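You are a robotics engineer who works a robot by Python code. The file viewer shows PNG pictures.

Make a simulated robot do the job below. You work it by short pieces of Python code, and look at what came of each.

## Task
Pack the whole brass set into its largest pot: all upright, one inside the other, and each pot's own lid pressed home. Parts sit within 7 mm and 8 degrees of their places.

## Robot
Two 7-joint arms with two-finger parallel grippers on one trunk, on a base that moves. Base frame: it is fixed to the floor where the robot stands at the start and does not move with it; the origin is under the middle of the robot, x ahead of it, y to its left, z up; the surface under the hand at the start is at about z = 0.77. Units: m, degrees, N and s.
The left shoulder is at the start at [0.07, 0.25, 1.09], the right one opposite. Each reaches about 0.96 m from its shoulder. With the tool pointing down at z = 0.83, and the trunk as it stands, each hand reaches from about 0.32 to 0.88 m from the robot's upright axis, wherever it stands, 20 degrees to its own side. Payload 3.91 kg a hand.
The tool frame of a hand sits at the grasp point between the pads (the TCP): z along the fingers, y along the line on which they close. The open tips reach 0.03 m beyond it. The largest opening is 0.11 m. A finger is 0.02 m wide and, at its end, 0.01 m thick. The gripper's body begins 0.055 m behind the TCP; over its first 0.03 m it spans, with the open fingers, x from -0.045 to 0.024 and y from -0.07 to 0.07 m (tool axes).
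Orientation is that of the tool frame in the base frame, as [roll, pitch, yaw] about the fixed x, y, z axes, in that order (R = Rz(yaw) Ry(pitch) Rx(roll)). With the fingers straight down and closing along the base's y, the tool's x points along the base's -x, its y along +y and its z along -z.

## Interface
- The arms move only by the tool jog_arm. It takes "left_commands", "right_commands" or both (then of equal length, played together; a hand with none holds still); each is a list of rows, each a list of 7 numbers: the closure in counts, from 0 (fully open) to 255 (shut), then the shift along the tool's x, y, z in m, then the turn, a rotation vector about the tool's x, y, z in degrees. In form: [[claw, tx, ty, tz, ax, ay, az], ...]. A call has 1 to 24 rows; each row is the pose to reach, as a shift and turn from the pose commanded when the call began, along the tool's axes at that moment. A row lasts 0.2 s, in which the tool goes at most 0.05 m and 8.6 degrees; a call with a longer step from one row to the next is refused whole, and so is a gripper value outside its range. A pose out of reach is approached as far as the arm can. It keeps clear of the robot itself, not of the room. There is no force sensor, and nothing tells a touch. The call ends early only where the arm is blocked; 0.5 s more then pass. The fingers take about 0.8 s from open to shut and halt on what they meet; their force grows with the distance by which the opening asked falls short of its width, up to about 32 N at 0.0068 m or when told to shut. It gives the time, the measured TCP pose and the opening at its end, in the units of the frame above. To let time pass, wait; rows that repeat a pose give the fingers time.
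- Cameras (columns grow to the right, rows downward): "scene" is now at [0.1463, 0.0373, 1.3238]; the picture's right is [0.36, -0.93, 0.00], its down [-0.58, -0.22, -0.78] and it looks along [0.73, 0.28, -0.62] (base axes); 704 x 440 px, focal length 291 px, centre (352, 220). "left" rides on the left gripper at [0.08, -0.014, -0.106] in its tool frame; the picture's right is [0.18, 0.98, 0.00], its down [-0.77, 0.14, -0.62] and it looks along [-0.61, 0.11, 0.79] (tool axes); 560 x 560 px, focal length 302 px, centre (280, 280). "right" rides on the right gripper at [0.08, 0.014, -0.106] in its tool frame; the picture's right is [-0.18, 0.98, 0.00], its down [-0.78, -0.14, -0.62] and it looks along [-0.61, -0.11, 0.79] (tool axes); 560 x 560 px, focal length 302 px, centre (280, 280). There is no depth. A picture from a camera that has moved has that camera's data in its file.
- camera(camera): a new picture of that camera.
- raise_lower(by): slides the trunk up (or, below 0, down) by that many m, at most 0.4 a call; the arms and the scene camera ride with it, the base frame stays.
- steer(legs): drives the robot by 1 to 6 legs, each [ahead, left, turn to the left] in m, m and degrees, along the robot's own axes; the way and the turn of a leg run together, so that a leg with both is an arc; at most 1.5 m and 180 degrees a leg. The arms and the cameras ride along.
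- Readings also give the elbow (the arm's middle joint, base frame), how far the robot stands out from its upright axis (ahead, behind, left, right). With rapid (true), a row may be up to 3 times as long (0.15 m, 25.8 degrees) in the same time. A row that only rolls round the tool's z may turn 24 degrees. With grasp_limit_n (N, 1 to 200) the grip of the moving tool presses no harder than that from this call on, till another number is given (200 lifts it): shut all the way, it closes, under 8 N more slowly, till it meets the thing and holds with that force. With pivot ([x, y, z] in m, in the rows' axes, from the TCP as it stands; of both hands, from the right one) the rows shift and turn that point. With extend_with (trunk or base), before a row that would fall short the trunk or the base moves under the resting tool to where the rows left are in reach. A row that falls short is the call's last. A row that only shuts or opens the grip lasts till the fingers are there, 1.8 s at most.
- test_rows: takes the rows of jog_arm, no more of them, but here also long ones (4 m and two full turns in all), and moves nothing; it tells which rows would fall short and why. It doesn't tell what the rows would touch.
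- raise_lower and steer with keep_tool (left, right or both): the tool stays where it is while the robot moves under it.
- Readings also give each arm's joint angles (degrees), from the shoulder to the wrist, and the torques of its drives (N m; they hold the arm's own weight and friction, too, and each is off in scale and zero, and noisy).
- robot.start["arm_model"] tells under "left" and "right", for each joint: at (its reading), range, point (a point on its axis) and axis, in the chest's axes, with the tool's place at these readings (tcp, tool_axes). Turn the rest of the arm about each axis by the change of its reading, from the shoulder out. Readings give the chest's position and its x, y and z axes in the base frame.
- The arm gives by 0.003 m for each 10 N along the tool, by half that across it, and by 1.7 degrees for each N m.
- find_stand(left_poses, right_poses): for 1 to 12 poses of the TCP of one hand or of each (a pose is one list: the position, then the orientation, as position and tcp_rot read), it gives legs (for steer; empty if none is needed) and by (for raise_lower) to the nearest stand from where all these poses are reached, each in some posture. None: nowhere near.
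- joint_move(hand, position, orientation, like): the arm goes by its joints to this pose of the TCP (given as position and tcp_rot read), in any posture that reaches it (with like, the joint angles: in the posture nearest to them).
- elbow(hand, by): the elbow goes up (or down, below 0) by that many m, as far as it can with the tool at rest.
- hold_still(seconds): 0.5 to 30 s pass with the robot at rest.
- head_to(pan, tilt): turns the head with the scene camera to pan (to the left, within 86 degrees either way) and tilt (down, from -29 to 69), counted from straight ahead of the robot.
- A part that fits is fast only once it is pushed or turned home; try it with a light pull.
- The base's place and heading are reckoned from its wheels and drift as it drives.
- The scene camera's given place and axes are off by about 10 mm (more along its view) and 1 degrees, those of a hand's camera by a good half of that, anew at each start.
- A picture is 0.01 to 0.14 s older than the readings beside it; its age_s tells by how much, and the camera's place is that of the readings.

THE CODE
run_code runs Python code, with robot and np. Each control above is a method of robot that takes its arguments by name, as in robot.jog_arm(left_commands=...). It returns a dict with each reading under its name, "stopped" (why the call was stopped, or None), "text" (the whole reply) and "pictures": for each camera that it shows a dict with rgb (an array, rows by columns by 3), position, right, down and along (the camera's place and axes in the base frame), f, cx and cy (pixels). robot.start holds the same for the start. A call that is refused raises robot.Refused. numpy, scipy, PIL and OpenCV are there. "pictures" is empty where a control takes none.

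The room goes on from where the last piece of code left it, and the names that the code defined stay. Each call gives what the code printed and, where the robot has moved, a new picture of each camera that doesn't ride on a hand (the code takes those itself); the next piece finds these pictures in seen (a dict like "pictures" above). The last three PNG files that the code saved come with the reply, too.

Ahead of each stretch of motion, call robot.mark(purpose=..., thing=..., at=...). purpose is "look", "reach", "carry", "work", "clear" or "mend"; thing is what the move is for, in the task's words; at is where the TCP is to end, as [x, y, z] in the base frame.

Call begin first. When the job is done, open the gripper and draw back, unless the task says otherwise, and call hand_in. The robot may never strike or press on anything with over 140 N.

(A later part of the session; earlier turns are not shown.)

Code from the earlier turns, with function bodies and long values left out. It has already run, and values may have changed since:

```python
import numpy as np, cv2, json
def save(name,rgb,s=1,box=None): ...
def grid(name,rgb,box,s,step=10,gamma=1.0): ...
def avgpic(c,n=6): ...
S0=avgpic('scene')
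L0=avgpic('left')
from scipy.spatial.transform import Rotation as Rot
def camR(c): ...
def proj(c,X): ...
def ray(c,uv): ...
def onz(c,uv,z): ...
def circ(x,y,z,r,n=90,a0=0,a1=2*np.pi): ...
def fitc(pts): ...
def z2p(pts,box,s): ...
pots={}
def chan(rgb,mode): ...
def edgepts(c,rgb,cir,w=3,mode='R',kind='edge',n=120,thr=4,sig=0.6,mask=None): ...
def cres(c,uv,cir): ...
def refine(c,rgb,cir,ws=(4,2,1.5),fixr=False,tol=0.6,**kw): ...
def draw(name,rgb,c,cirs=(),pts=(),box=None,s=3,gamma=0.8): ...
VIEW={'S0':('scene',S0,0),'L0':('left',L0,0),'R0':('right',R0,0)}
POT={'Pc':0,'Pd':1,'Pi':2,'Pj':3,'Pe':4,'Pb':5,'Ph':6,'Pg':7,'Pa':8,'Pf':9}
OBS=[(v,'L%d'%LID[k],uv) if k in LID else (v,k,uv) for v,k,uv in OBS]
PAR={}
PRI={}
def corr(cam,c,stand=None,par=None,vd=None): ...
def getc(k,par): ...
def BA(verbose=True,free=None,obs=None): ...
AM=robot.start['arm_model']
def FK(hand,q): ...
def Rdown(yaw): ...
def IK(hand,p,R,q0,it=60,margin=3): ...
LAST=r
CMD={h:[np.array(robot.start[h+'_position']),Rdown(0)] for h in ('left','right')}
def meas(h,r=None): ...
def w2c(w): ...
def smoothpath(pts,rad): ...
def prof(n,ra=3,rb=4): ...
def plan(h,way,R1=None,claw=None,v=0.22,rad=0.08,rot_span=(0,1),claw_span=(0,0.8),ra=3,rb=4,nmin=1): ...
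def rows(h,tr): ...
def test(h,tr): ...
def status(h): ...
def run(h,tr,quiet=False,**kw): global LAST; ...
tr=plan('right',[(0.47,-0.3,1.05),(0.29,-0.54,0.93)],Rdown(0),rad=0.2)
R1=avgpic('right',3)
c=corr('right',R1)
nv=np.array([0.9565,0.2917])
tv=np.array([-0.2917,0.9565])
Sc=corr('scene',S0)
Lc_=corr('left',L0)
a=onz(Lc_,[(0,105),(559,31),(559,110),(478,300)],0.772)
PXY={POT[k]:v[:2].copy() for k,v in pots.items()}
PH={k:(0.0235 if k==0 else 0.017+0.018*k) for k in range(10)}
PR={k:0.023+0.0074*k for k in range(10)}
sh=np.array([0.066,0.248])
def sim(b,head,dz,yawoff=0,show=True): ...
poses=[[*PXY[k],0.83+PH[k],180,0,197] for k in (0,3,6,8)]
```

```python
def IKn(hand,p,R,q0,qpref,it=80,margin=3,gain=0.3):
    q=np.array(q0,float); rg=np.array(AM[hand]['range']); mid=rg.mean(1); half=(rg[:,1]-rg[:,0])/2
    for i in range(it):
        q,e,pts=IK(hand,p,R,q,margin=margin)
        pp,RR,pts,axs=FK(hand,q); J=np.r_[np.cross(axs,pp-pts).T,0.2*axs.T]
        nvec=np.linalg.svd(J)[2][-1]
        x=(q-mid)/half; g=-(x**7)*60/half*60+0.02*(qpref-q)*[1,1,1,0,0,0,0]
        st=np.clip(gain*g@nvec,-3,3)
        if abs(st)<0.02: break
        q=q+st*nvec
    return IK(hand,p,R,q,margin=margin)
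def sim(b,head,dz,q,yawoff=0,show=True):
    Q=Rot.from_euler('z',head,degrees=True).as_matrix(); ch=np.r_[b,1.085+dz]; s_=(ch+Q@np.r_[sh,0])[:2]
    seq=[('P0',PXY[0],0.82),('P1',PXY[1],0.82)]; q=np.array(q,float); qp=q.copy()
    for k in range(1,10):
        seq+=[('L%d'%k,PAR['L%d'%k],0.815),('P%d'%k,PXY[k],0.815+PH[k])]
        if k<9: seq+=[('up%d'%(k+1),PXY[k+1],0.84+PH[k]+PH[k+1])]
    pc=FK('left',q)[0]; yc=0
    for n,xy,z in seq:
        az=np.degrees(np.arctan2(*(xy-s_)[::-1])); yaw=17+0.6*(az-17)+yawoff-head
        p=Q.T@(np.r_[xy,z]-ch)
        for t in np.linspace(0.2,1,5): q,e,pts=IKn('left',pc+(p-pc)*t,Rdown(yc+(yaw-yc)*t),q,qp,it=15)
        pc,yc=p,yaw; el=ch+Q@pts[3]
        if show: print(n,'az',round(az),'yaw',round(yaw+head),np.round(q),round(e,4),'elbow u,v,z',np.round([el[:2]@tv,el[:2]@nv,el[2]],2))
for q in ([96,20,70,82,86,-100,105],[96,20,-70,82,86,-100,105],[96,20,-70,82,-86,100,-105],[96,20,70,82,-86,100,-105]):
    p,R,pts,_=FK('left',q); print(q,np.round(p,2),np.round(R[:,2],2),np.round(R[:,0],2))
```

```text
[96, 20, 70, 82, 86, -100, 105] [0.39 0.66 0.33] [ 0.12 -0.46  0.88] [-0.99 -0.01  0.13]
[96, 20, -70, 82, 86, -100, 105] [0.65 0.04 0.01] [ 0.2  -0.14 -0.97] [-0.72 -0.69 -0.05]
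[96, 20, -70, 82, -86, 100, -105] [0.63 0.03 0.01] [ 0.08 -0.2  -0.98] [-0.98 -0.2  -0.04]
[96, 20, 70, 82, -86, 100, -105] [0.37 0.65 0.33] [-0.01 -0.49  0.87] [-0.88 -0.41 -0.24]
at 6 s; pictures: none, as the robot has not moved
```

```python
sim([0.247,0.013],-25,0.08,[96,40,-70,82,86,-90,60])
print()
sim([0.241,0.032],-30,0.12,[96,40,-70,82,86,-90,60])
```

```text
P0 az 34 yaw 27 [ 71.  83. -96.  55. 103. -68.  22.] 0.0 elbow u,v,z [0.33 0.77 1.14]
P1 az 53 yaw 39 [  60.  109. -101.   78.  111.  -54.   25.] 0.0 elbow u,v,z [0.43 0.64 1.22]
L1 az 84 yaw 57 [  63.  136. -126.   88.  123.  -40.   12.] 0.0 elbow u,v,z [0.46 0.46 1.28]
P1 az 53 yaw 39 [ 57. 112. -96.  80. 111. -57.  25.] 0.0 elbow u,v,z [0.44 0.63 1.23]
up2 az -16 yaw -3 [ 78.  50. -80.  89.  83. -91.  59.] 0.0001 elbow u,v,z [0.12 0.85 1.12]
L2 az 41 yaw 31 [ 59. 107. -95.  98.  95. -55.  46.] 0.0 elbow u,v,z [0.43 0.65 1.22]
P2 az -16 yaw -3 [ 75.  50. -84.  87.  81. -84.  59.] 0.0 elbow u,v,z [0.12 0.85 1.1 ]
up3 az -27 yaw -10 [ 89.  19. -91.  44.  91. -89.  41.] 0.0001 elbow u,v,z [-0.09  0.82  1.16]
L3 az 65 yaw 46 [  48.  130. -114.  135.   63.  -32.   84.] 0.0001 elbow u,v,z [0.44 0.53 1.32]
P3 az -27 yaw -10 [ 81.  18. -85.  42.  83. -85.  39.] 0.0001 elbow u,v,z [-0.1   0.81  1.11]
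up4 az 80 yaw 55 [ 110.  144.  -82.  106.   80. -112.   41.] 0.0763 elbow u,v,z [0.48 0.39 1.14]
L4 az -50 yaw -23 [  82.   21. -104.   98.   80.  -74.   81.] 0.0001 elbow u,v,z [-0.08  0.82  1.11]
P4 az 80 yaw 55 [  35.  143. -112.  115.  131.  -28.   17.] 0.0 elbow u,v,z [0.39 0.49 1.41]
up5 az 43 yaw 33 [ 41. 104. -50.  66. 103. -88.  23.] 0.0 elbow u,v,z [0.4  0.68 1.24]
L5 az -39 yaw -17 [ 62.  41. -83. 116.  66. -89.  82.] 0.0 elbow u,v,z [0.08 0.83 1.02]
P5 az 43 yaw 33 [ 63.  99. -80.  66. 101. -77.  23.] 0.0001 elbow u,v,z [0.4  0.69 1.19]
up6 az -17 yaw -3 [ 98.  32. -91.  50.  93. -97.  40.] 0.0001 elbow u,v,z [-0.01  0.84  1.22]
L6 az 54 yaw 39 [  66.  125. -109.  116.   85.  -49.   55.] 0.0001 elbow u,v,z [0.46 0.53 1.25]
P6 az -17 yaw -3 [ 85.  33. -86.  52.  86. -89.  40.] 0.0002 elbow u,v,z [-0.    0.85  1.14]
up7 az -4 yaw 4 [ 109.   56. -101.   75.   99.  -98.   48.] 0.0 elbow u,v,z [0.17 0.84 1.24]
L7 az 66 yaw 46 [  80.  128. -115.   88.   98.  -58.   28.] 0.0 elbow u,v,z [0.48 0.5  1.2 ]
P7 az -4 yaw 4 [ 83.  58. -82.  78.  86. -91.  49.] 0.0001 elbow u,v,z [0.17 0.84 1.14]
up8 az 59 yaw 42 [  47.  107.  -42.   38.   93. -103.    3.] 0.0001 elbow u,v,z [0.41 0.66 1.25]
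L8 az -16 yaw -3 [ 60.  61. -79. 113.  71. -81.  74.] 0.0 elbow u,v,z [0.21 0.82 1.07]
P8 az 59 yaw 42 [ 64. 107. -84.  47. 108. -82.   6.] 0.0 elbow u,v,z [0.43 0.65 1.21]
up9 az 18 yaw 18 [ 10. 114.  -2. 100. 115. -95.  51.] 0.0001 elbow u,v,z [0.36 0.69 1.33]
L9 az -35 yaw -14 [-63. 144.  35. 107. 103. -33.  67.] 0.1213 elbow u,v,z [0.05 0.83 1.3 ]
P9 az 18 yaw 18 [ 13. 104. -22. 108. 101. -78.  55.] 0.0 elbow u,v,z [0.37 0.71 1.26]

P0 az 34 yaw 27 [  65.   86. -100.   56.  110.  -61.   21.] 0.0001 elbow u,v,z [0.32 0.78 1.18]
P1 az 54 yaw 39 [  56.  110. -110.   78.  120.  -44.   22.] 0.0 elbow u,v,z [0.42 0.68 1.27]
L1 az 85 yaw 58 [  68.  138. -135.   87.  124.  -35.   12.] 0.0001 elbow u,v,z [0.47 0.49 1.3 ]
P1 az 54 yaw 39 [  59.  113. -107.   80.  115.  -50.   24.] 0.0 elbow u,v,z [0.43 0.66 1.27]
up2 az -17 yaw -3 [ 72.  55. -78.  90.  80. -88.  60.] 0.0001 elbow u,v,z [0.12 0.86 1.14]
L2 az 41 yaw 31 [ 51. 108. -98.  98.  98. -44.  47.] 0.0 elbow u,v,z [0.41 0.69 1.27]
P2 az -17 yaw -3 [ 69.  54. -81.  87.  78. -81.  60.] 0.0 elbow u,v,z [0.12 0.86 1.12]
up3 az -28 yaw -10 [ 85.  24. -89.  47.  87. -87.  42.] 0.0001 elbow u,v,z [-0.09  0.83  1.18]
L3 az 66 yaw 46 [  44.  124. -122.  133.   43.  -24.  108.] 0.0 elbow u,v,z [0.43 0.61 1.35]
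P3 az -28 yaw -10 [ 77.  22. -82.  42.  79. -83.  40.] 0.0001 elbow u,v,z [-0.1   0.81  1.12]
up4 az 81 yaw 55 [  19.  144. -114.  115.  161.  -27.   -6.] 0.0227 elbow u,v,z [0.33 0.57 1.5 ]
L4 az -52 yaw -24 [-63. 144.  36. 108. 161.  -9.  -4.] 0.2409 elbow u,v,z [0.01 0.84 1.34]
P4 az 81 yaw 55 [  40.  141. -122.  114.  130.  -22.   18.] 0.0001 elbow u,v,z [0.41 0.52 1.43]
up5 az 44 yaw 33 [ 47. 110. -67.  69. 110. -78.  23.] 0.0 elbow u,v,z [0.4  0.69 1.29]
L5 az -40 yaw -17 [ 57.  44. -83. 114.  63. -85.  82.] 0.0001 elbow u,v,z [0.08 0.83 1.05]
P5 az 44 yaw 33 [ 59. 104. -88.  67. 109. -68.  23.] 0.0001 elbow u,v,z [0.4  0.71 1.25]
up6 az -17 yaw -4 [ 93.  39. -86.  55.  88. -96.  42.] 0.0001 elbow u,v,z [0.   0.86 1.22]
L6 az 55 yaw 40 [  55.  122. -114.  115.   85.  -34.   61.] 0.0001 elbow u,v,z [0.44 0.61 1.31]
P6 az -17 yaw -4 [ 80.  38. -82.  54.  82. -87.  42.] 0.0001 elbow u,v,z [0.   0.86 1.15]
up7 az -4 yaw 4 [103.  63. -96.  79.  95. -97.  50.] 0.0 elbow u,v,z [0.18 0.85 1.25]
L7 az 67 yaw 47 [  77.  129. -123.   87.  104.  -48.   28.] 0.0001 elbow u,v,z [0.47 0.54 1.25]
P7 az -4 yaw 4 [ 75.  63. -77.  80.  84. -88.  50.] 0.0 elbow u,v,z [0.18 0.85 1.16]
up8 az 60 yaw 43 [ 57. 116. -67.  46. 104. -95.   6.] 0.0 elbow u,v,z [0.43 0.65 1.3 ]
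L8 az -17 yaw -3 [ 59.  64. -85. 111.  69. -74.  76.] 0.0 elbow u,v,z [0.2  0.84 1.11]
P8 az 60 yaw 43 [ 69. 112. -97.  50. 114. -75.   6.] 0.0 elbow u,v,z [0.43 0.66 1.25]
up9 az 18 yaw 18 [ 34. 106. -22. 104. 107. -99.  56.] 0.0 elbow u,v,z [0.38 0.72 1.31]
L9 az -36 yaw -15 [ 66.  34. -83.  82.  71. -81.  64.] 0.0 elbow u,v,z [-0.01  0.83  1.07]
P9 az 18 yaw 18 [ 72. 100. -78. 110.  91. -83.  58.] 0.0002 elbow u,v,z [0.39 0.73 1.23]
at 6 s; pictures: none, as the robot has not moved
```

```python
def odo(r): return np.array(r['robot x, y, heading'])
def base_update(r0,r1,dz=0):
    a,b=odo(r0),odo(r1); Q=Rot.from_euler('z',b[2]-a[2],degrees=True).as_matrix()
    for h in CMD:
        CMD[h]=[Q@(CMD[h][0]-np.r_[a[:2],0])+np.r_[b[:2],dz],Q@CMD[h][1]]
D=np.array([0.254,-0.011])-odo(LAST)[:2]; th=np.radians(-20)
tw=Rot.from_euler('z',-th/2).as_matrix()[:2,:2]@D*(th/2)/np.sin(th/2); print(tw)
robot.mark(purpose="reach",thing="smallest brass pot (stand at the table)",at=[0.88,0.32,1.24])
r0=LAST; z0=LAST['chest position'][2]
LAST=robot.raise_lower(by=0.08); print(LAST['chest position'],LAST['stopped'])
LAST=robot.steer(legs=[[float(tw[0]),float(tw[1]),-20]]); print(LAST['text'])
LAST=robot.head_to(pan=38,tilt=44)
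base_update(r0,LAST,LAST['chest position'][2]-z0)
status('left'); status('right')
S2=avgpic('scene',4); L2=avgpic('left',4); R2=avgpic('right',2)
save('a.png',S2['rgb'],2.3); save('b.png',L2['rgb'],2,(0,0,560,400)); save('c.png',R2['rgb'],1.5,(0,0,560,400))
```

```text
[0.2504129  0.03496915]
[0.0019, 0.0007, 1.1622] None
t: 9.7
left_position: [0.8739, 0.3255, 1.2479]
left_tcp_rot: [179.9, 0.0, 160.3]
left_width: 0.1103
left_joint angles: [-7.6, 120.3, 21.3, 92.6, 121.1, -99.5, 13.1]
left_joint torques: [10.93, 17.6, 8.25, -3.99, 0.08, 0.09, -0.06]
left_elbow: [0.5599, 0.5105, 1.3697]
right_position: [0.3367, -0.6142, 1.0103]
right_tcp_rot: [180.0, 0.2, 160.2]
right_width: 0.1099
right_joint angles: [92.6, 113.7, -84.9, 129.8, -86.0, 96.4, -163.7]
right_joint torques: [0.06, -2.13, 6.78, -1.39, -0.06, -0.26, 0.19]
right_elbow: [-0.0286, -0.5709, 1.1583]
trunk travel left (down, up): [-0.599, 0.341]
robot x, y, heading: [0.2477, -0.0079, -19.6]
stands out: [0.52, 0.29, 0.67, 0.691]
chest position: [0.2497, -0.0089, 1.1642]
chest axes: [[0.9413, -0.3377, 0.0003], [0.3377, 0.9413, 0.0003], [-0.0004, -0.0002, 1.0]]
head pan, tilt: [9.9, 68.8]
left t 11.1 pos [0.8756 0.3256 1.2489] err mm [ 3.6 -7.1  3.2] rot err [ 0.13  0.06 -0.2 ] w 0.1103 stopped None
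   q [-7.8, 120.4, 21.4, 92.4, 121.1, -99.4, 13.0] tau [12.13, 17.26, 7.96, -3.98, 0.07, -0.07, -0.05] elbow [0.5598, 0.5095, 1.3695] chest z 1.1633
right t 11.1 pos [ 0.3393 -0.6148  1.0099] err mm [ 0.3 -3.8  1.1] rot err [ 0.13  0.06 -0.1 ] w 0.1099 stopped None
   q [92.6, 113.5, -84.9, 129.7, -86.0, 96.5, -163.6] tau [1.14, 0.37, 6.89, -2.55, 0.15, -0.09, 0.14] elbow [-0.0315, -0.5733, 1.1555] chest z 1.1633
at 11 s; pictures: scene, a.png, b.png, c.png
```

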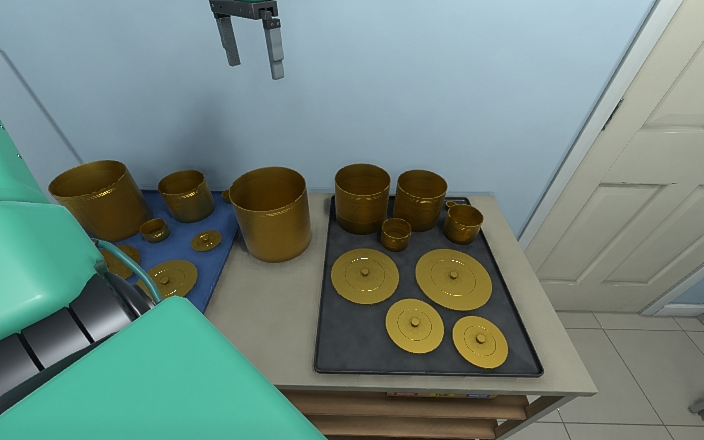

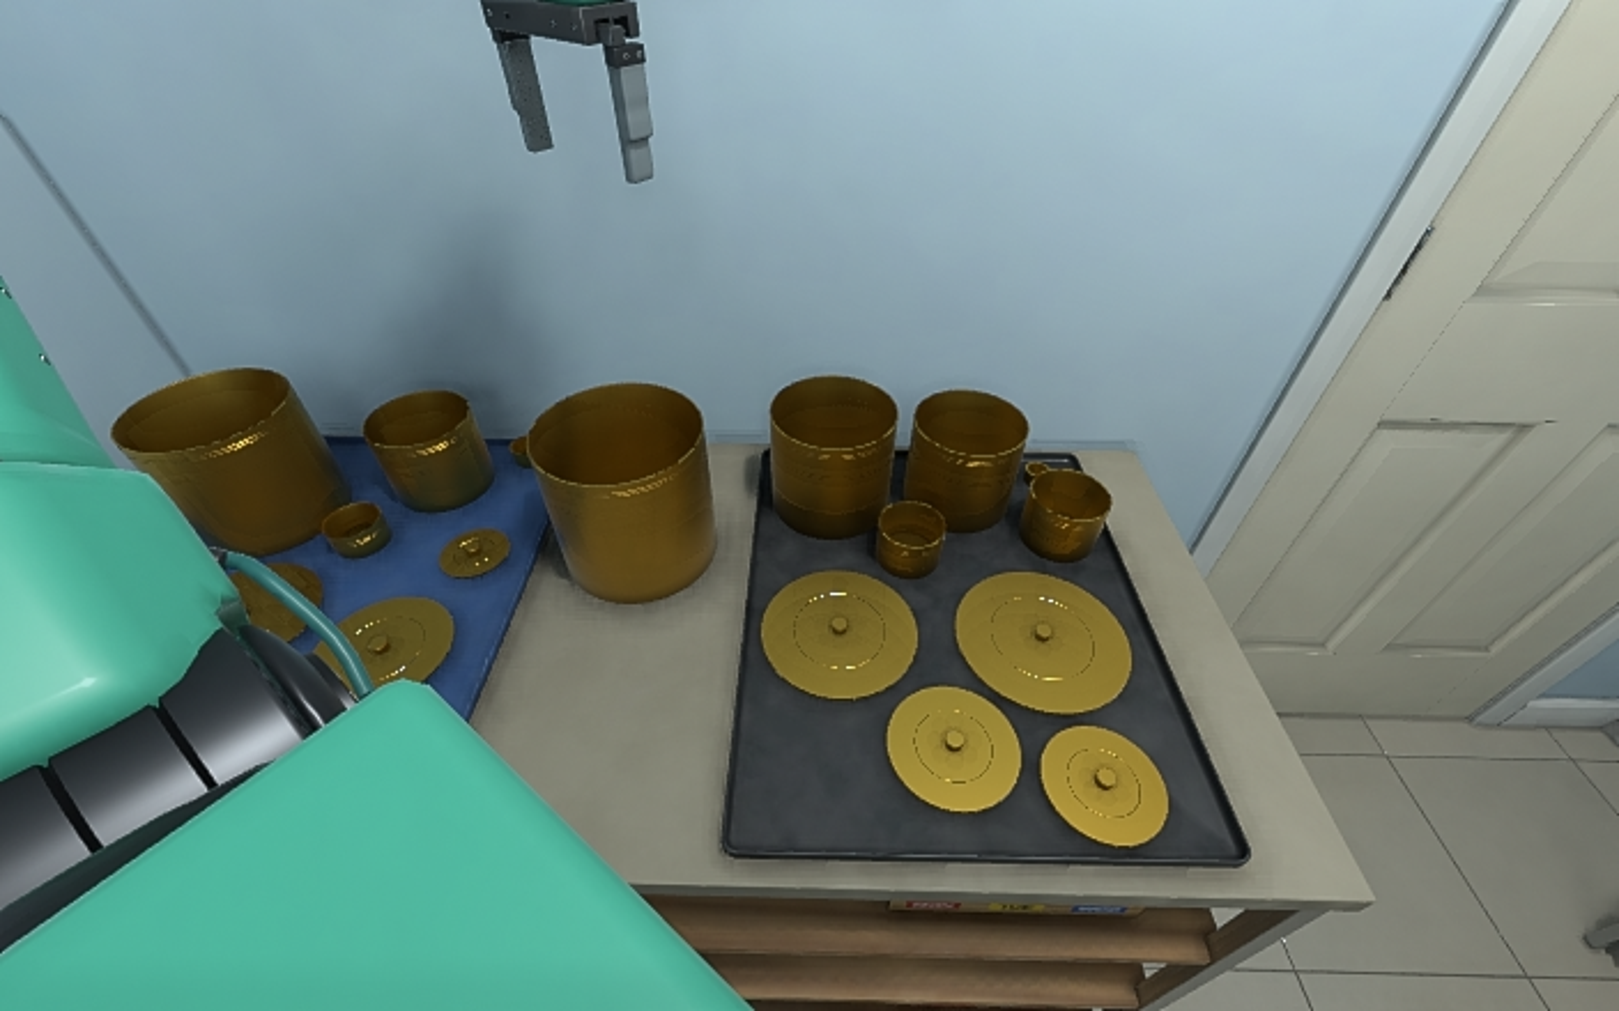

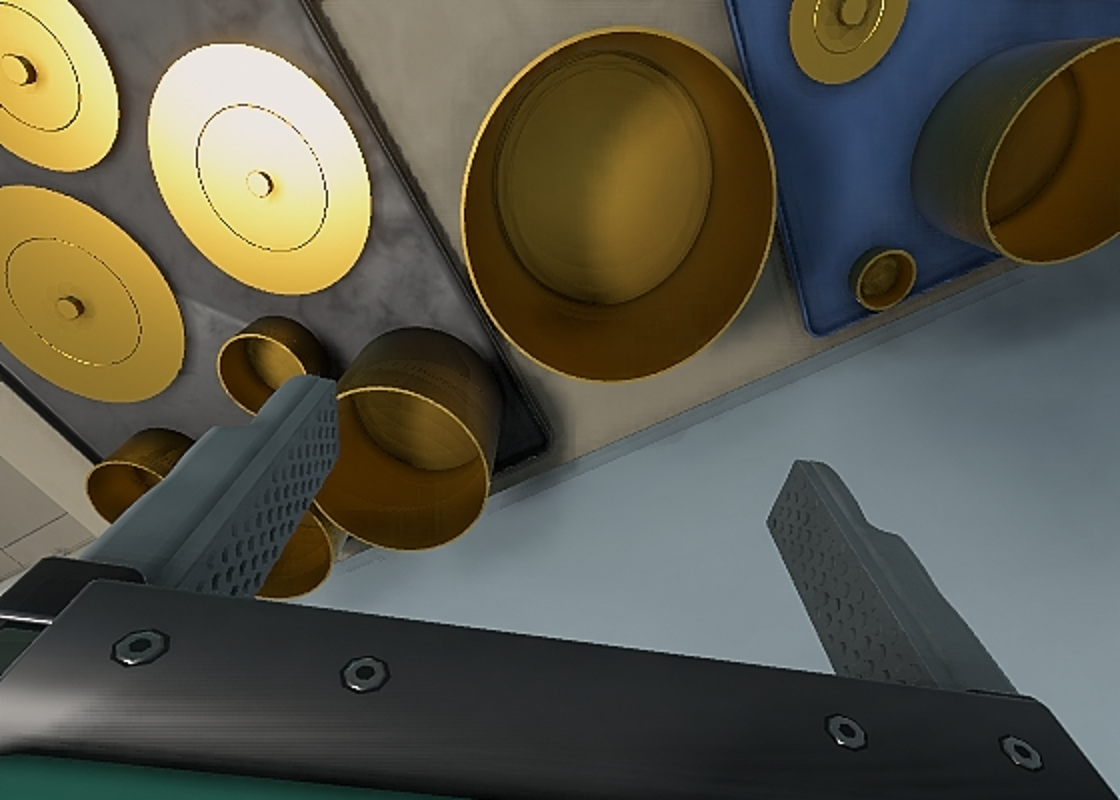

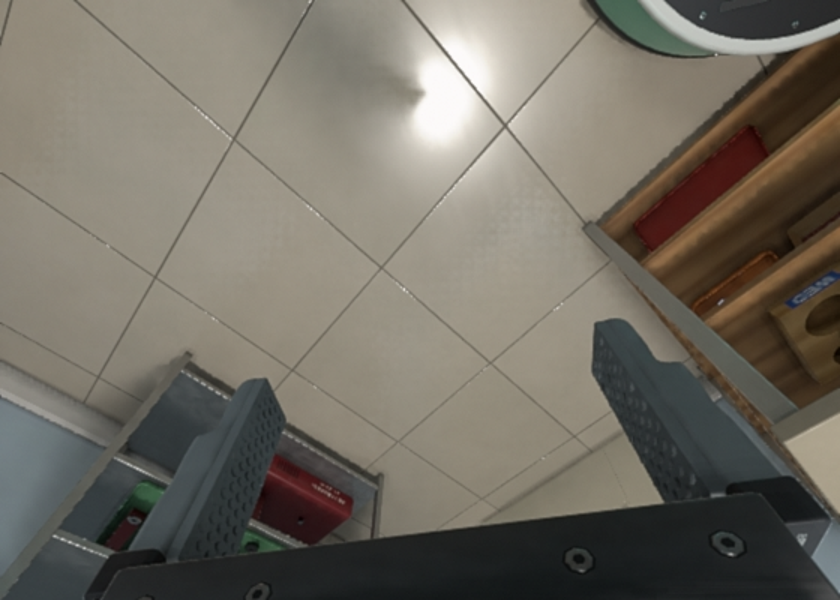

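```python
grid('a.png',S2['rgb'],(400,160,500,250),12,gamma=0.6)
grid('b.png',S2['rgb'],(40,150,260,270),7,gamma=0.6)
grid('c.png',L2['rgb'],(20,140,300,320),5,gamma=0.6)
```

```text
at 11 s; pictures: a.png, b.png, c.png
```

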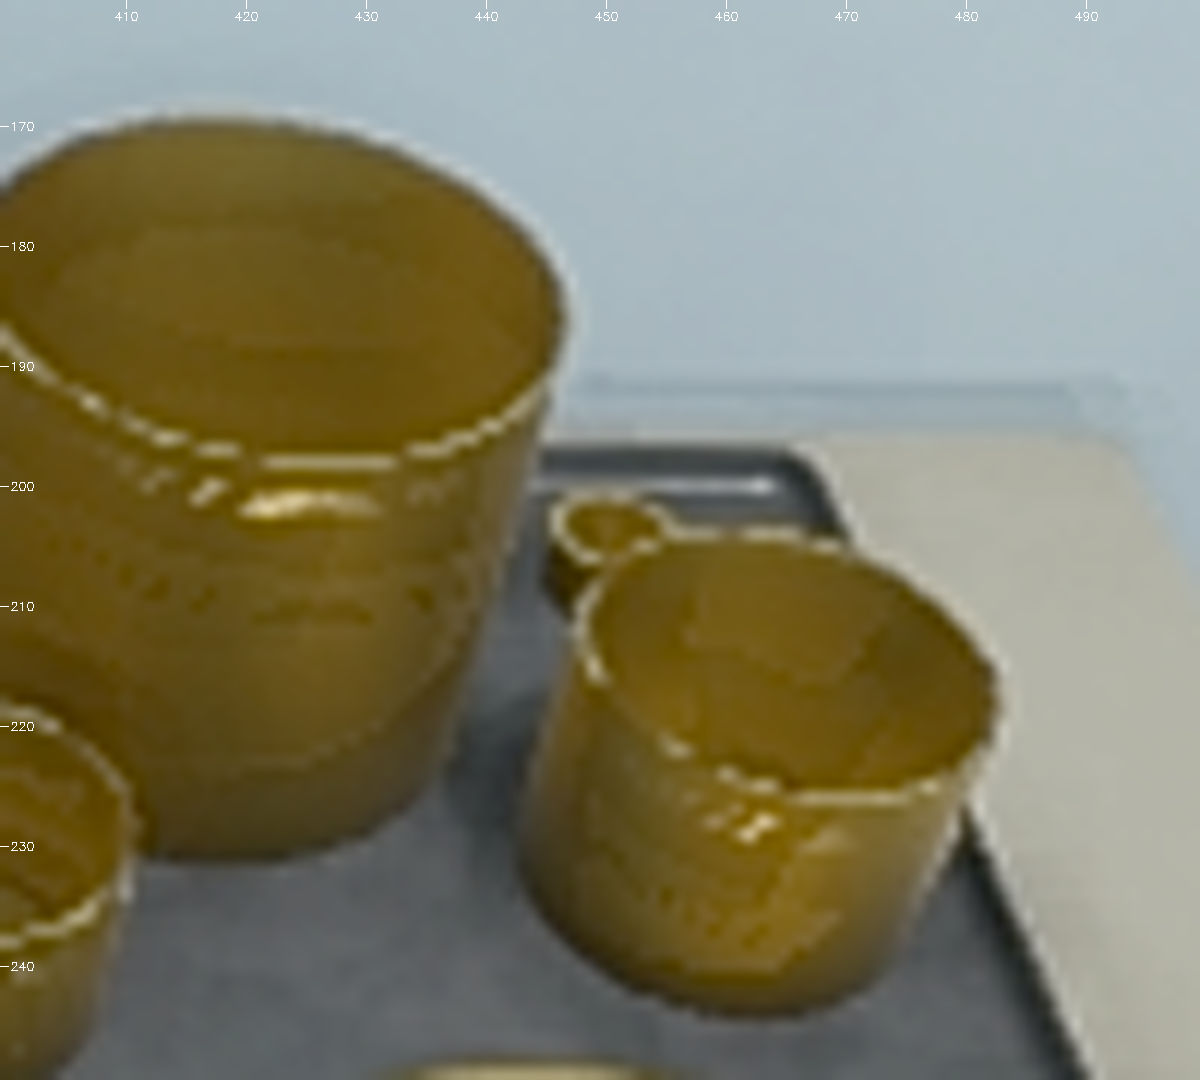

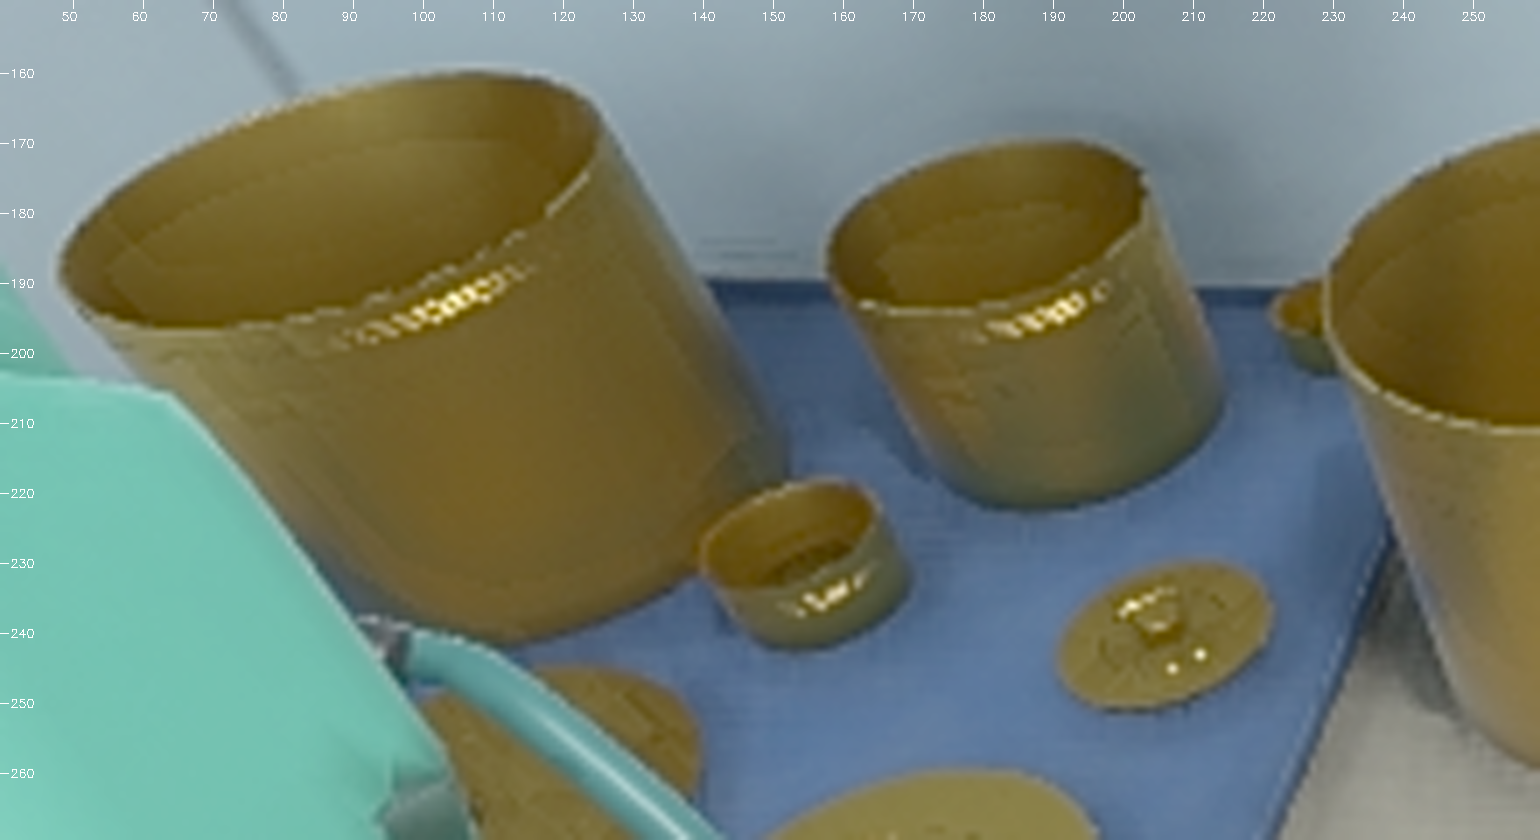

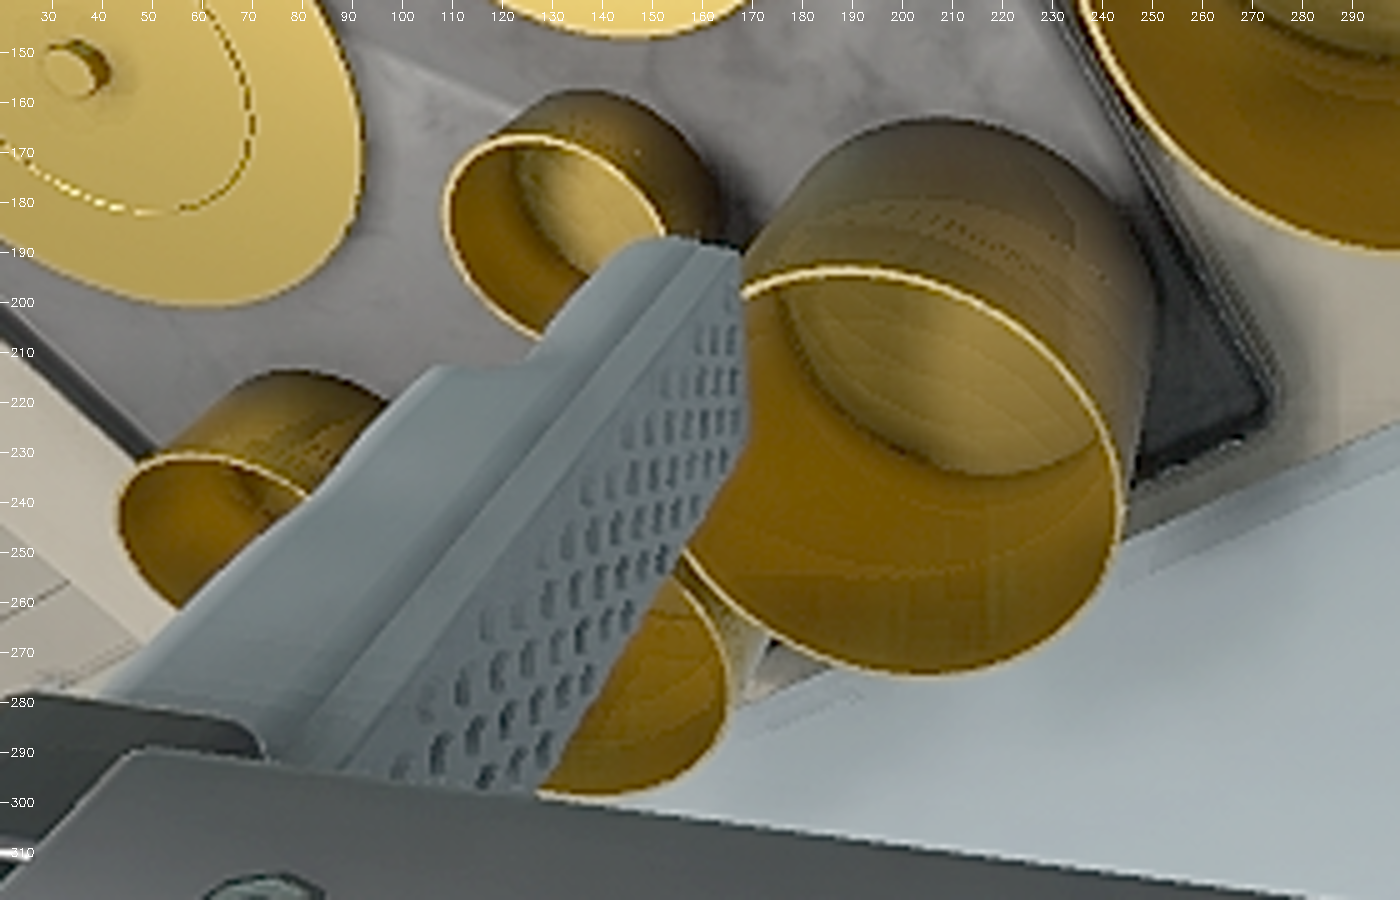

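```python
PAR['s_0']=np.zeros(3); PRI['s_0']=(np.zeros(3),np.array([.006,.006,np.radians(0.6)]))
def addview(name,cam,c,stand=1,sp=0.0007,sr=0.1):
    VIEW[name]=(cam,c,stand); PAR['v_'+name]=np.zeros(6); PRI['v_'+name]=(np.zeros(6),np.r_[[sp]*3,np.radians([sr]*3)])
def cam(name): return corr(*VIEW[name],vd=PAR.get('v_'+name))
addview('S2','scene',S2,sp=.001,sr=.15); addview('L2','left',L2)
for v in ('S0','L0','R0'): addview(v,VIEW[v][0],VIEW[v][1],0,sp=.001,sr=.15)
zb=PAR['zl'][0]-0.006
for k in range(10): PAR['P%d'%k]=np.r_[PXY[k],zb+PH[k]-(0.003 if k==9 else 0),PR[k]-0.001]
c=cam('S2'); q=fitc(onz(c,z2p([(553,520),(605,493),(668,525),(610,561)],(400,160),12),zb+0.02)); print('Q',q)
PAR['Q']=np.r_[q[:2],zb+0.02,q[2]-0.001]
draw('a.png',S2['rgb'],c,[getc(k,PAR) for k in PAR if k[0] in 'LPQ'],box=(30,140,560,390))
c=cam('L2'); draw('b.png',L2['rgb'],c,[getc(k,PAR) for k in PAR if k[0] in 'LPQ'],box=(0,0,560,320),s=2.8);
```

```text
Q (np.float64(1.1571865405361967), np.float64(-0.09076422851471877), np.float64(0.014629858612932508))
at 11 s; pictures: a.png, b.png
```

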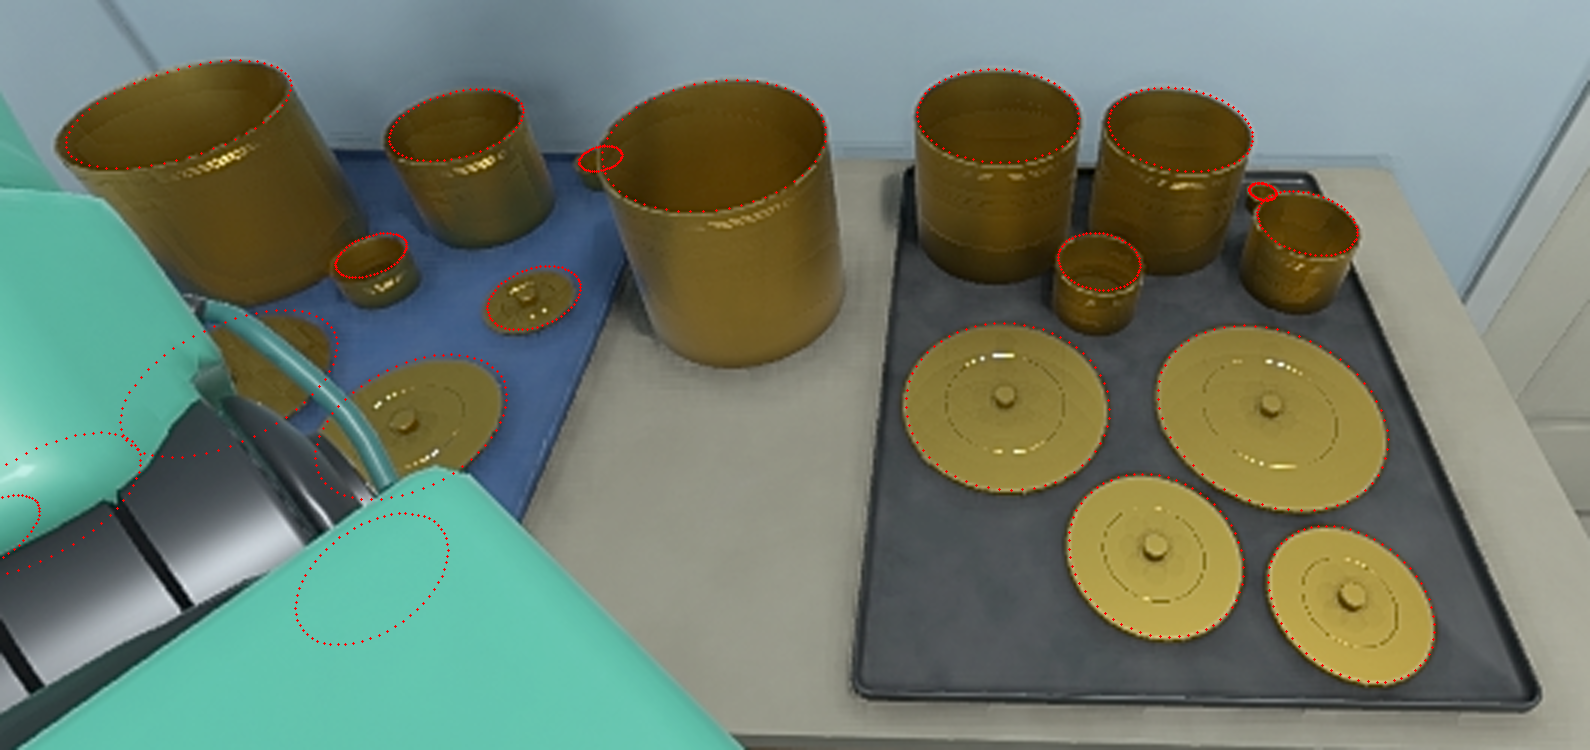

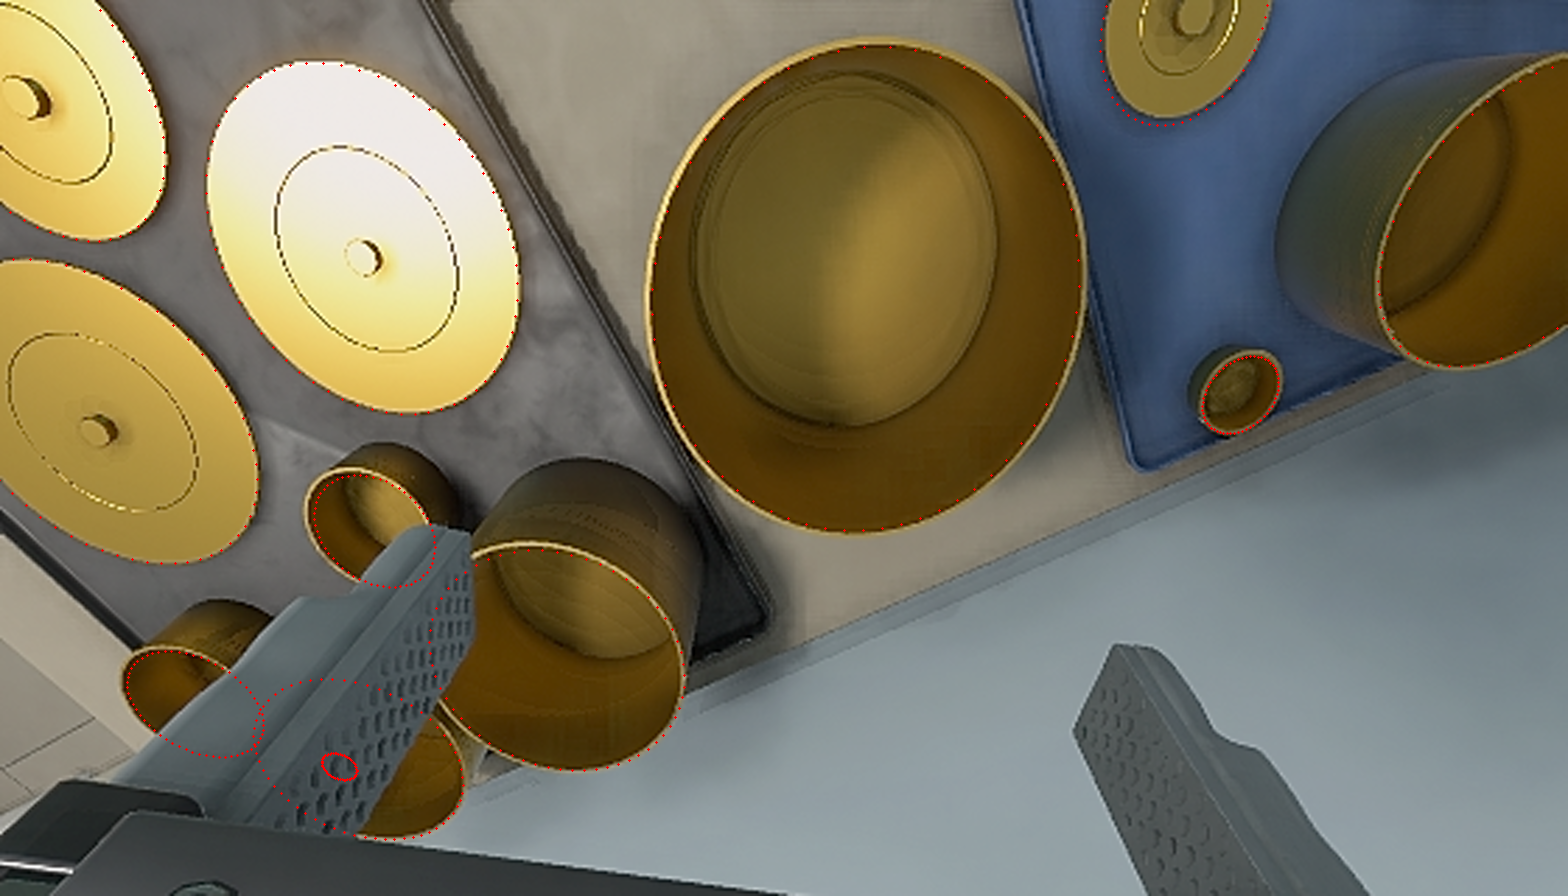

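```python
def brassy(rgb,uv,thr=22):
    a=rgb[uv[:,1].round().astype(int),uv[:,0].round().astype(int)].astype(int); return (a[:,0]-a[:,2]>thr)&(a[:,0]>=a[:,1]-4)
def gripmask(w):
    m=np.zeros((560,560),np.uint8)
    cv2.fillPoly(m,[np.array([(0,275),(70,280),(520,343),(560,400),(560,560),(0,560)])],1)
    return m.astype(bool)
def measure(c,k,ci0=None,ws=(4,2,1.5),hand=True,fixr=False,n=160,tol=0.6):
    ci0=getc(k,PAR) if ci0 is None else ci0
    if (((circ(*ci0)-c['position'])@camR(c))[:,2]<0.02).any(): return np.array(ci0),np.zeros((0,2)),9
    kw=dict(thr=8) if k[0]=='L' else dict(kind='ridge',mode='RG',thr=7 if hand else 5,sig=0.8 if hand else 0.5)
    return refine(c,c['rgb'],ci0,ws=ws,mask=gripmask(0) if hand else None,fixr=fixr,n=n,tol=tol,**kw)
def collect(v,keys,ws=(4,2,1.5),nmin=45,fixr=False,lim=0.006):
    global OBS
    c=cam(v); hand=VIEW[v][0]!='scene'
    for k in keys:
        ci0=getc(k,PAR); ci,uv,e=measure(c,k,ws=ws,hand=hand,fixr=fixr)
        good=len(uv)>=nmin and np.abs(ci-ci0).max()<lim
        if len(uv)>10: print(v,k,np.round((ci-ci0)*1000,1),len(uv),round(e,2),'' if good else 'SKIP')
        OBS=[o for o in OBS if not(o[0]==v and o[1]==k)]
        if good: OBS.append((v,k,uv))
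def show(name,v,box=None,s=2.8):
    c=cam(v); draw(name,c['rgb'],c,[],[o[2] for o in OBS if o[0]==v],box=box or ((0,0,560,345) if VIEW[v][0]!='scene' else (30,140,560,390)),s=s)
for k in range(10): PRI['P%d'%k]=(PAR['P%d'%k].copy(),np.array([.01,.01,.006,.002]))
PRI['Q']=(PAR['Q'].copy(),np.array([.01,.01,.004,.002]))
collect('L2',['L2','L5','L8','L9','P0','P2','P3','P5','P6','P7','P9'])
collect('L0',['P1','P4'],ws=(5,3,1.5))
collect('S2',['L2','L4','L5','L6','L8','L9'],ws=(3,2,1.5))
collect('S2',['P2','P3','P6','P7','P9'],ws=(2,1.5),fixr=True)
BA()
show('a.png','S2'); show('b.png','L2'); show('c.png','L0')
```

```text
L2 L2 [-2.9  2.   0.  -0.1] 84 0.09 
L2 L5 [-0.4  1.3  0.  -0.1] 73 0.13 
L2 L8 [-0.8  1.3  0.  -0. ] 160 0.13 
L2 L9 [ 0.2  1.4  0.  -0.3] 112 0.11 
L2 P0 [-1.8 -0.3  0.   0.4] 148 0.19 
L2 P2 [-2.6 -3.8  0.   1.5] 108 0.15 
L2 P3 [-0.7 -3.1  0.   3.9] 63 0.2 
L2 P5 [-1.   1.7  0.   2.4] 92 0.16 
L2 P6 [ 0.2  7.3  0.  -4.6] 17 0.07 SKIP
L2 P7 [-1.6 -3.1  0.   2.4] 79 0.23 
L2 P9 [ 0.6 -0.1  0.   2.5] 145 0.22 
L0 P1 [ 1.  -4.1  0.   1.5] 108 0.17 
L0 P4 [ 0.5 -1.1  0.   1.9] 157 0.2 
S2 L2 [-4.5  2.2  0.   0. ] 124 0.16 
S2 L4 [-1.6  0.7  0.   0. ] 160 0.09 
S2 L5 [-2.2  1.   0.   0. ] 160 0.09 
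S2 L6 [-5.  1.  0.  0.] 95 0.15 
S2 L8 [-2.7  1.5  0.  -0. ] 160 0.12 
S2 L9 [-1.4  1.4  0.  -0. ] 160 0.1 
S2 P2 [-4.7 -1.7  0.   0. ] 141 0.34 
S2 P3 [-4.4  1.2  0.   0. ] 77 0.3 
S2 P6 [-0.8 -3.   0.   0. ] 62 0.27 
S2 P7 [ 1.1 -5.1  0.   0. ] 57 0.29 
S2 P9 [-4.8 -0.7  0.   0. ] 65 0.24 
c_scene [ 0.0121  0.0041  0.0066  0.0167  0.009  -0.0076] +- [0.0027 0.0018 0.0023 0.0019 0.0028 0.0031]
c_left [-0.      0.0033  0.0068 -0.0035  0.0014 -0.0008] +- [0.0023 0.0021 0.0022 0.0024 0.0029 0.0033]
c_right [ 0.0006 -0.0048 -0.0001  0.0002  0.0002  0.0042] +- [0.0025 0.0024 0.0023 0.0033 0.0039 0.0039]
L3 [0.534  0.4729] +- [0.0023 0.0025]
L6 [0.6471 0.5434] +- [0.0025 0.0026]
L7 [0.6334 0.721 ] +- [0.0029 0.003 ]
L2 [0.7945 0.5428] +- [0.0026 0.0026]
L1 [0.4669 0.7644] +- [0.0031 0.0033]
L8 [0.8246 0.0924] +- [0.0023 0.0021]
L9 [ 0.8857 -0.1183] +- [0.0027 0.0024]
L5 [ 0.7307 -0.0475] +- [0.0023 0.0023]
L4 [ 0.738  -0.1831] +- [0.0026 0.0026]
zl [0.7818] +- [0.0024]
rl [0.0255 0.0074] +- [0.0001 0.    ]
v_S1 [-0.0002 -0.0002  0.0006 -0.0008 -0.0013  0.001 ] +- [0.0009 0.0009 0.0009 0.0019 0.0018 0.0017]
s_0 [-0.0024 -0.002   0.0038] +- [0.0017 0.0021 0.0021]
v_S2 [ 0.0006  0.0002 -0.0004  0.0003  0.0008 -0.0006] +- [0.0009 0.0009 0.0008 0.0017 0.0018 0.002 ]
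v_L2 [-0.0002 -0.     -0.0001  0.0001  0.0004 -0.0002] +- [0.0007 0.0007 0.0006 0.0016 0.0016 0.0016]
v_S0 [-0.0002 -0.0001 -0.0002  0.0004  0.0003  0.0001] +- [0.0008 0.0008 0.0008 0.0017 0.0017 0.0017]
v_L0 [ 0.0006  0.0002  0.0001  0.0003 -0.0011  0.0007] +- [0.0009 0.0009 0.0008 0.002  0.002  0.0021]
v_R0 [-0.0002  0.0001 -0.0002  0.0002 -0.     -0.0002] +- [0.001  0.001  0.001  0.0025 0.0025 0.0025]
P0 [0.9761 0.5898 0.8001 0.0223] +- [0.0032 0.0035 0.0057 0.0003]
P1 [0.7711 0.6886 0.8113 0.0308] +- [0.0049 0.0032 0.0053 0.0004]
P2 [0.9614 0.0449 0.8306 0.0377] +- [0.0026 0.0023 0.0023 0.0003]
P3 [ 1.0551 -0.1272  0.8478  0.0468] +- [0.0032 0.0027 0.0023 0.0004]
P4 [0.4859 0.6449 0.8672 0.0531] +- [0.0029 0.0031 0.0055 0.0008]
P5 [0.895  0.6661 0.8858 0.061 ] +- [0.003  0.0043 0.0052 0.0007]
P6 [1.0884 0.0043 0.9025 0.068 ] +- [0.0066 0.0028 0.0045 0.0012]
P7 [1.03   0.1632 0.9206 0.076 ] +- [0.0027 0.0023 0.0022 0.0004]
P8 [0.7808 0.8309 0.9379 0.0812] +- [0.01  0.01  0.006 0.002]
P9 [0.8761 0.3595 0.9513 0.091 ] +- [0.0024 0.0022 0.002  0.0004]
Q [ 1.1572 -0.0908  0.7969  0.0136] +- [0.01  0.01  0.004 0.002]
[('S0', 'L3', 0.13), ('S0', 'L6', 0.1), ('S0', 'L7', 0.21), ('S0', 'L2', 0.29), ('S0', 'L1', 0.09), ('S0', 'L8', 0.14), ('S0', 'L9', 0.14), ('S0', 'L5', 0.12), ('S0', 'L4', 0.09), ('L0', 'L3', 0.13), ('L0', 'L6', 0.12), ('L0', 'L7', 0.13), ('L0', 'L2', 0.13), ('L0', 'L1', 0.15), ('R0', 'L8', 0.1), ('R0', 'L9', 0.13), ('R0', 'L5', 0.15), ('R0', 'L4', 0.17), ('S1', 'L1', 0.31), ('S1', 'L2', 0.18), ('S1', 'L3', 0.13), ('S1', 'L4', 0.12), ('S1', 'L5', 0.11), ('S1', 'L6', 0.15), ('S1', 'L8', 0.1), ('S1', 'L9', 0.12), ('L2', 'L2', 0.12), ('L2', 'L5', 0.16), ('L2', 'L8', 0.15), ('L2', 'L9', 0.2), ('L2', 'P0', 0.18), ('L2', 'P2', 0.22), ('L2', 'P3', 0.27), ('L2', 'P5',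 0.17), ('L2', 'P7', 0.37), ('L2', 'P9', 0.22), ('L0', 'P1', 0.17), ('L0', 'P4', 0.21), ('S2', 'L2', 0.16), ('S2', 'L4', 0.11), ('S2', 'L5', 0.1), ('S2', 'L6', 0.17), ('S2', 'L8', 0.14), ('S2', 'L9', 0.12), ('S2', 'P2', 0.28), ('S2', 'P3', 0.4), ('S2', 'P6', 0.18), ('S2', 'P7', 0.35), ('S2', 'P9', 0.21)]
at 11 s; pictures: a.png, b.png, c.png
```

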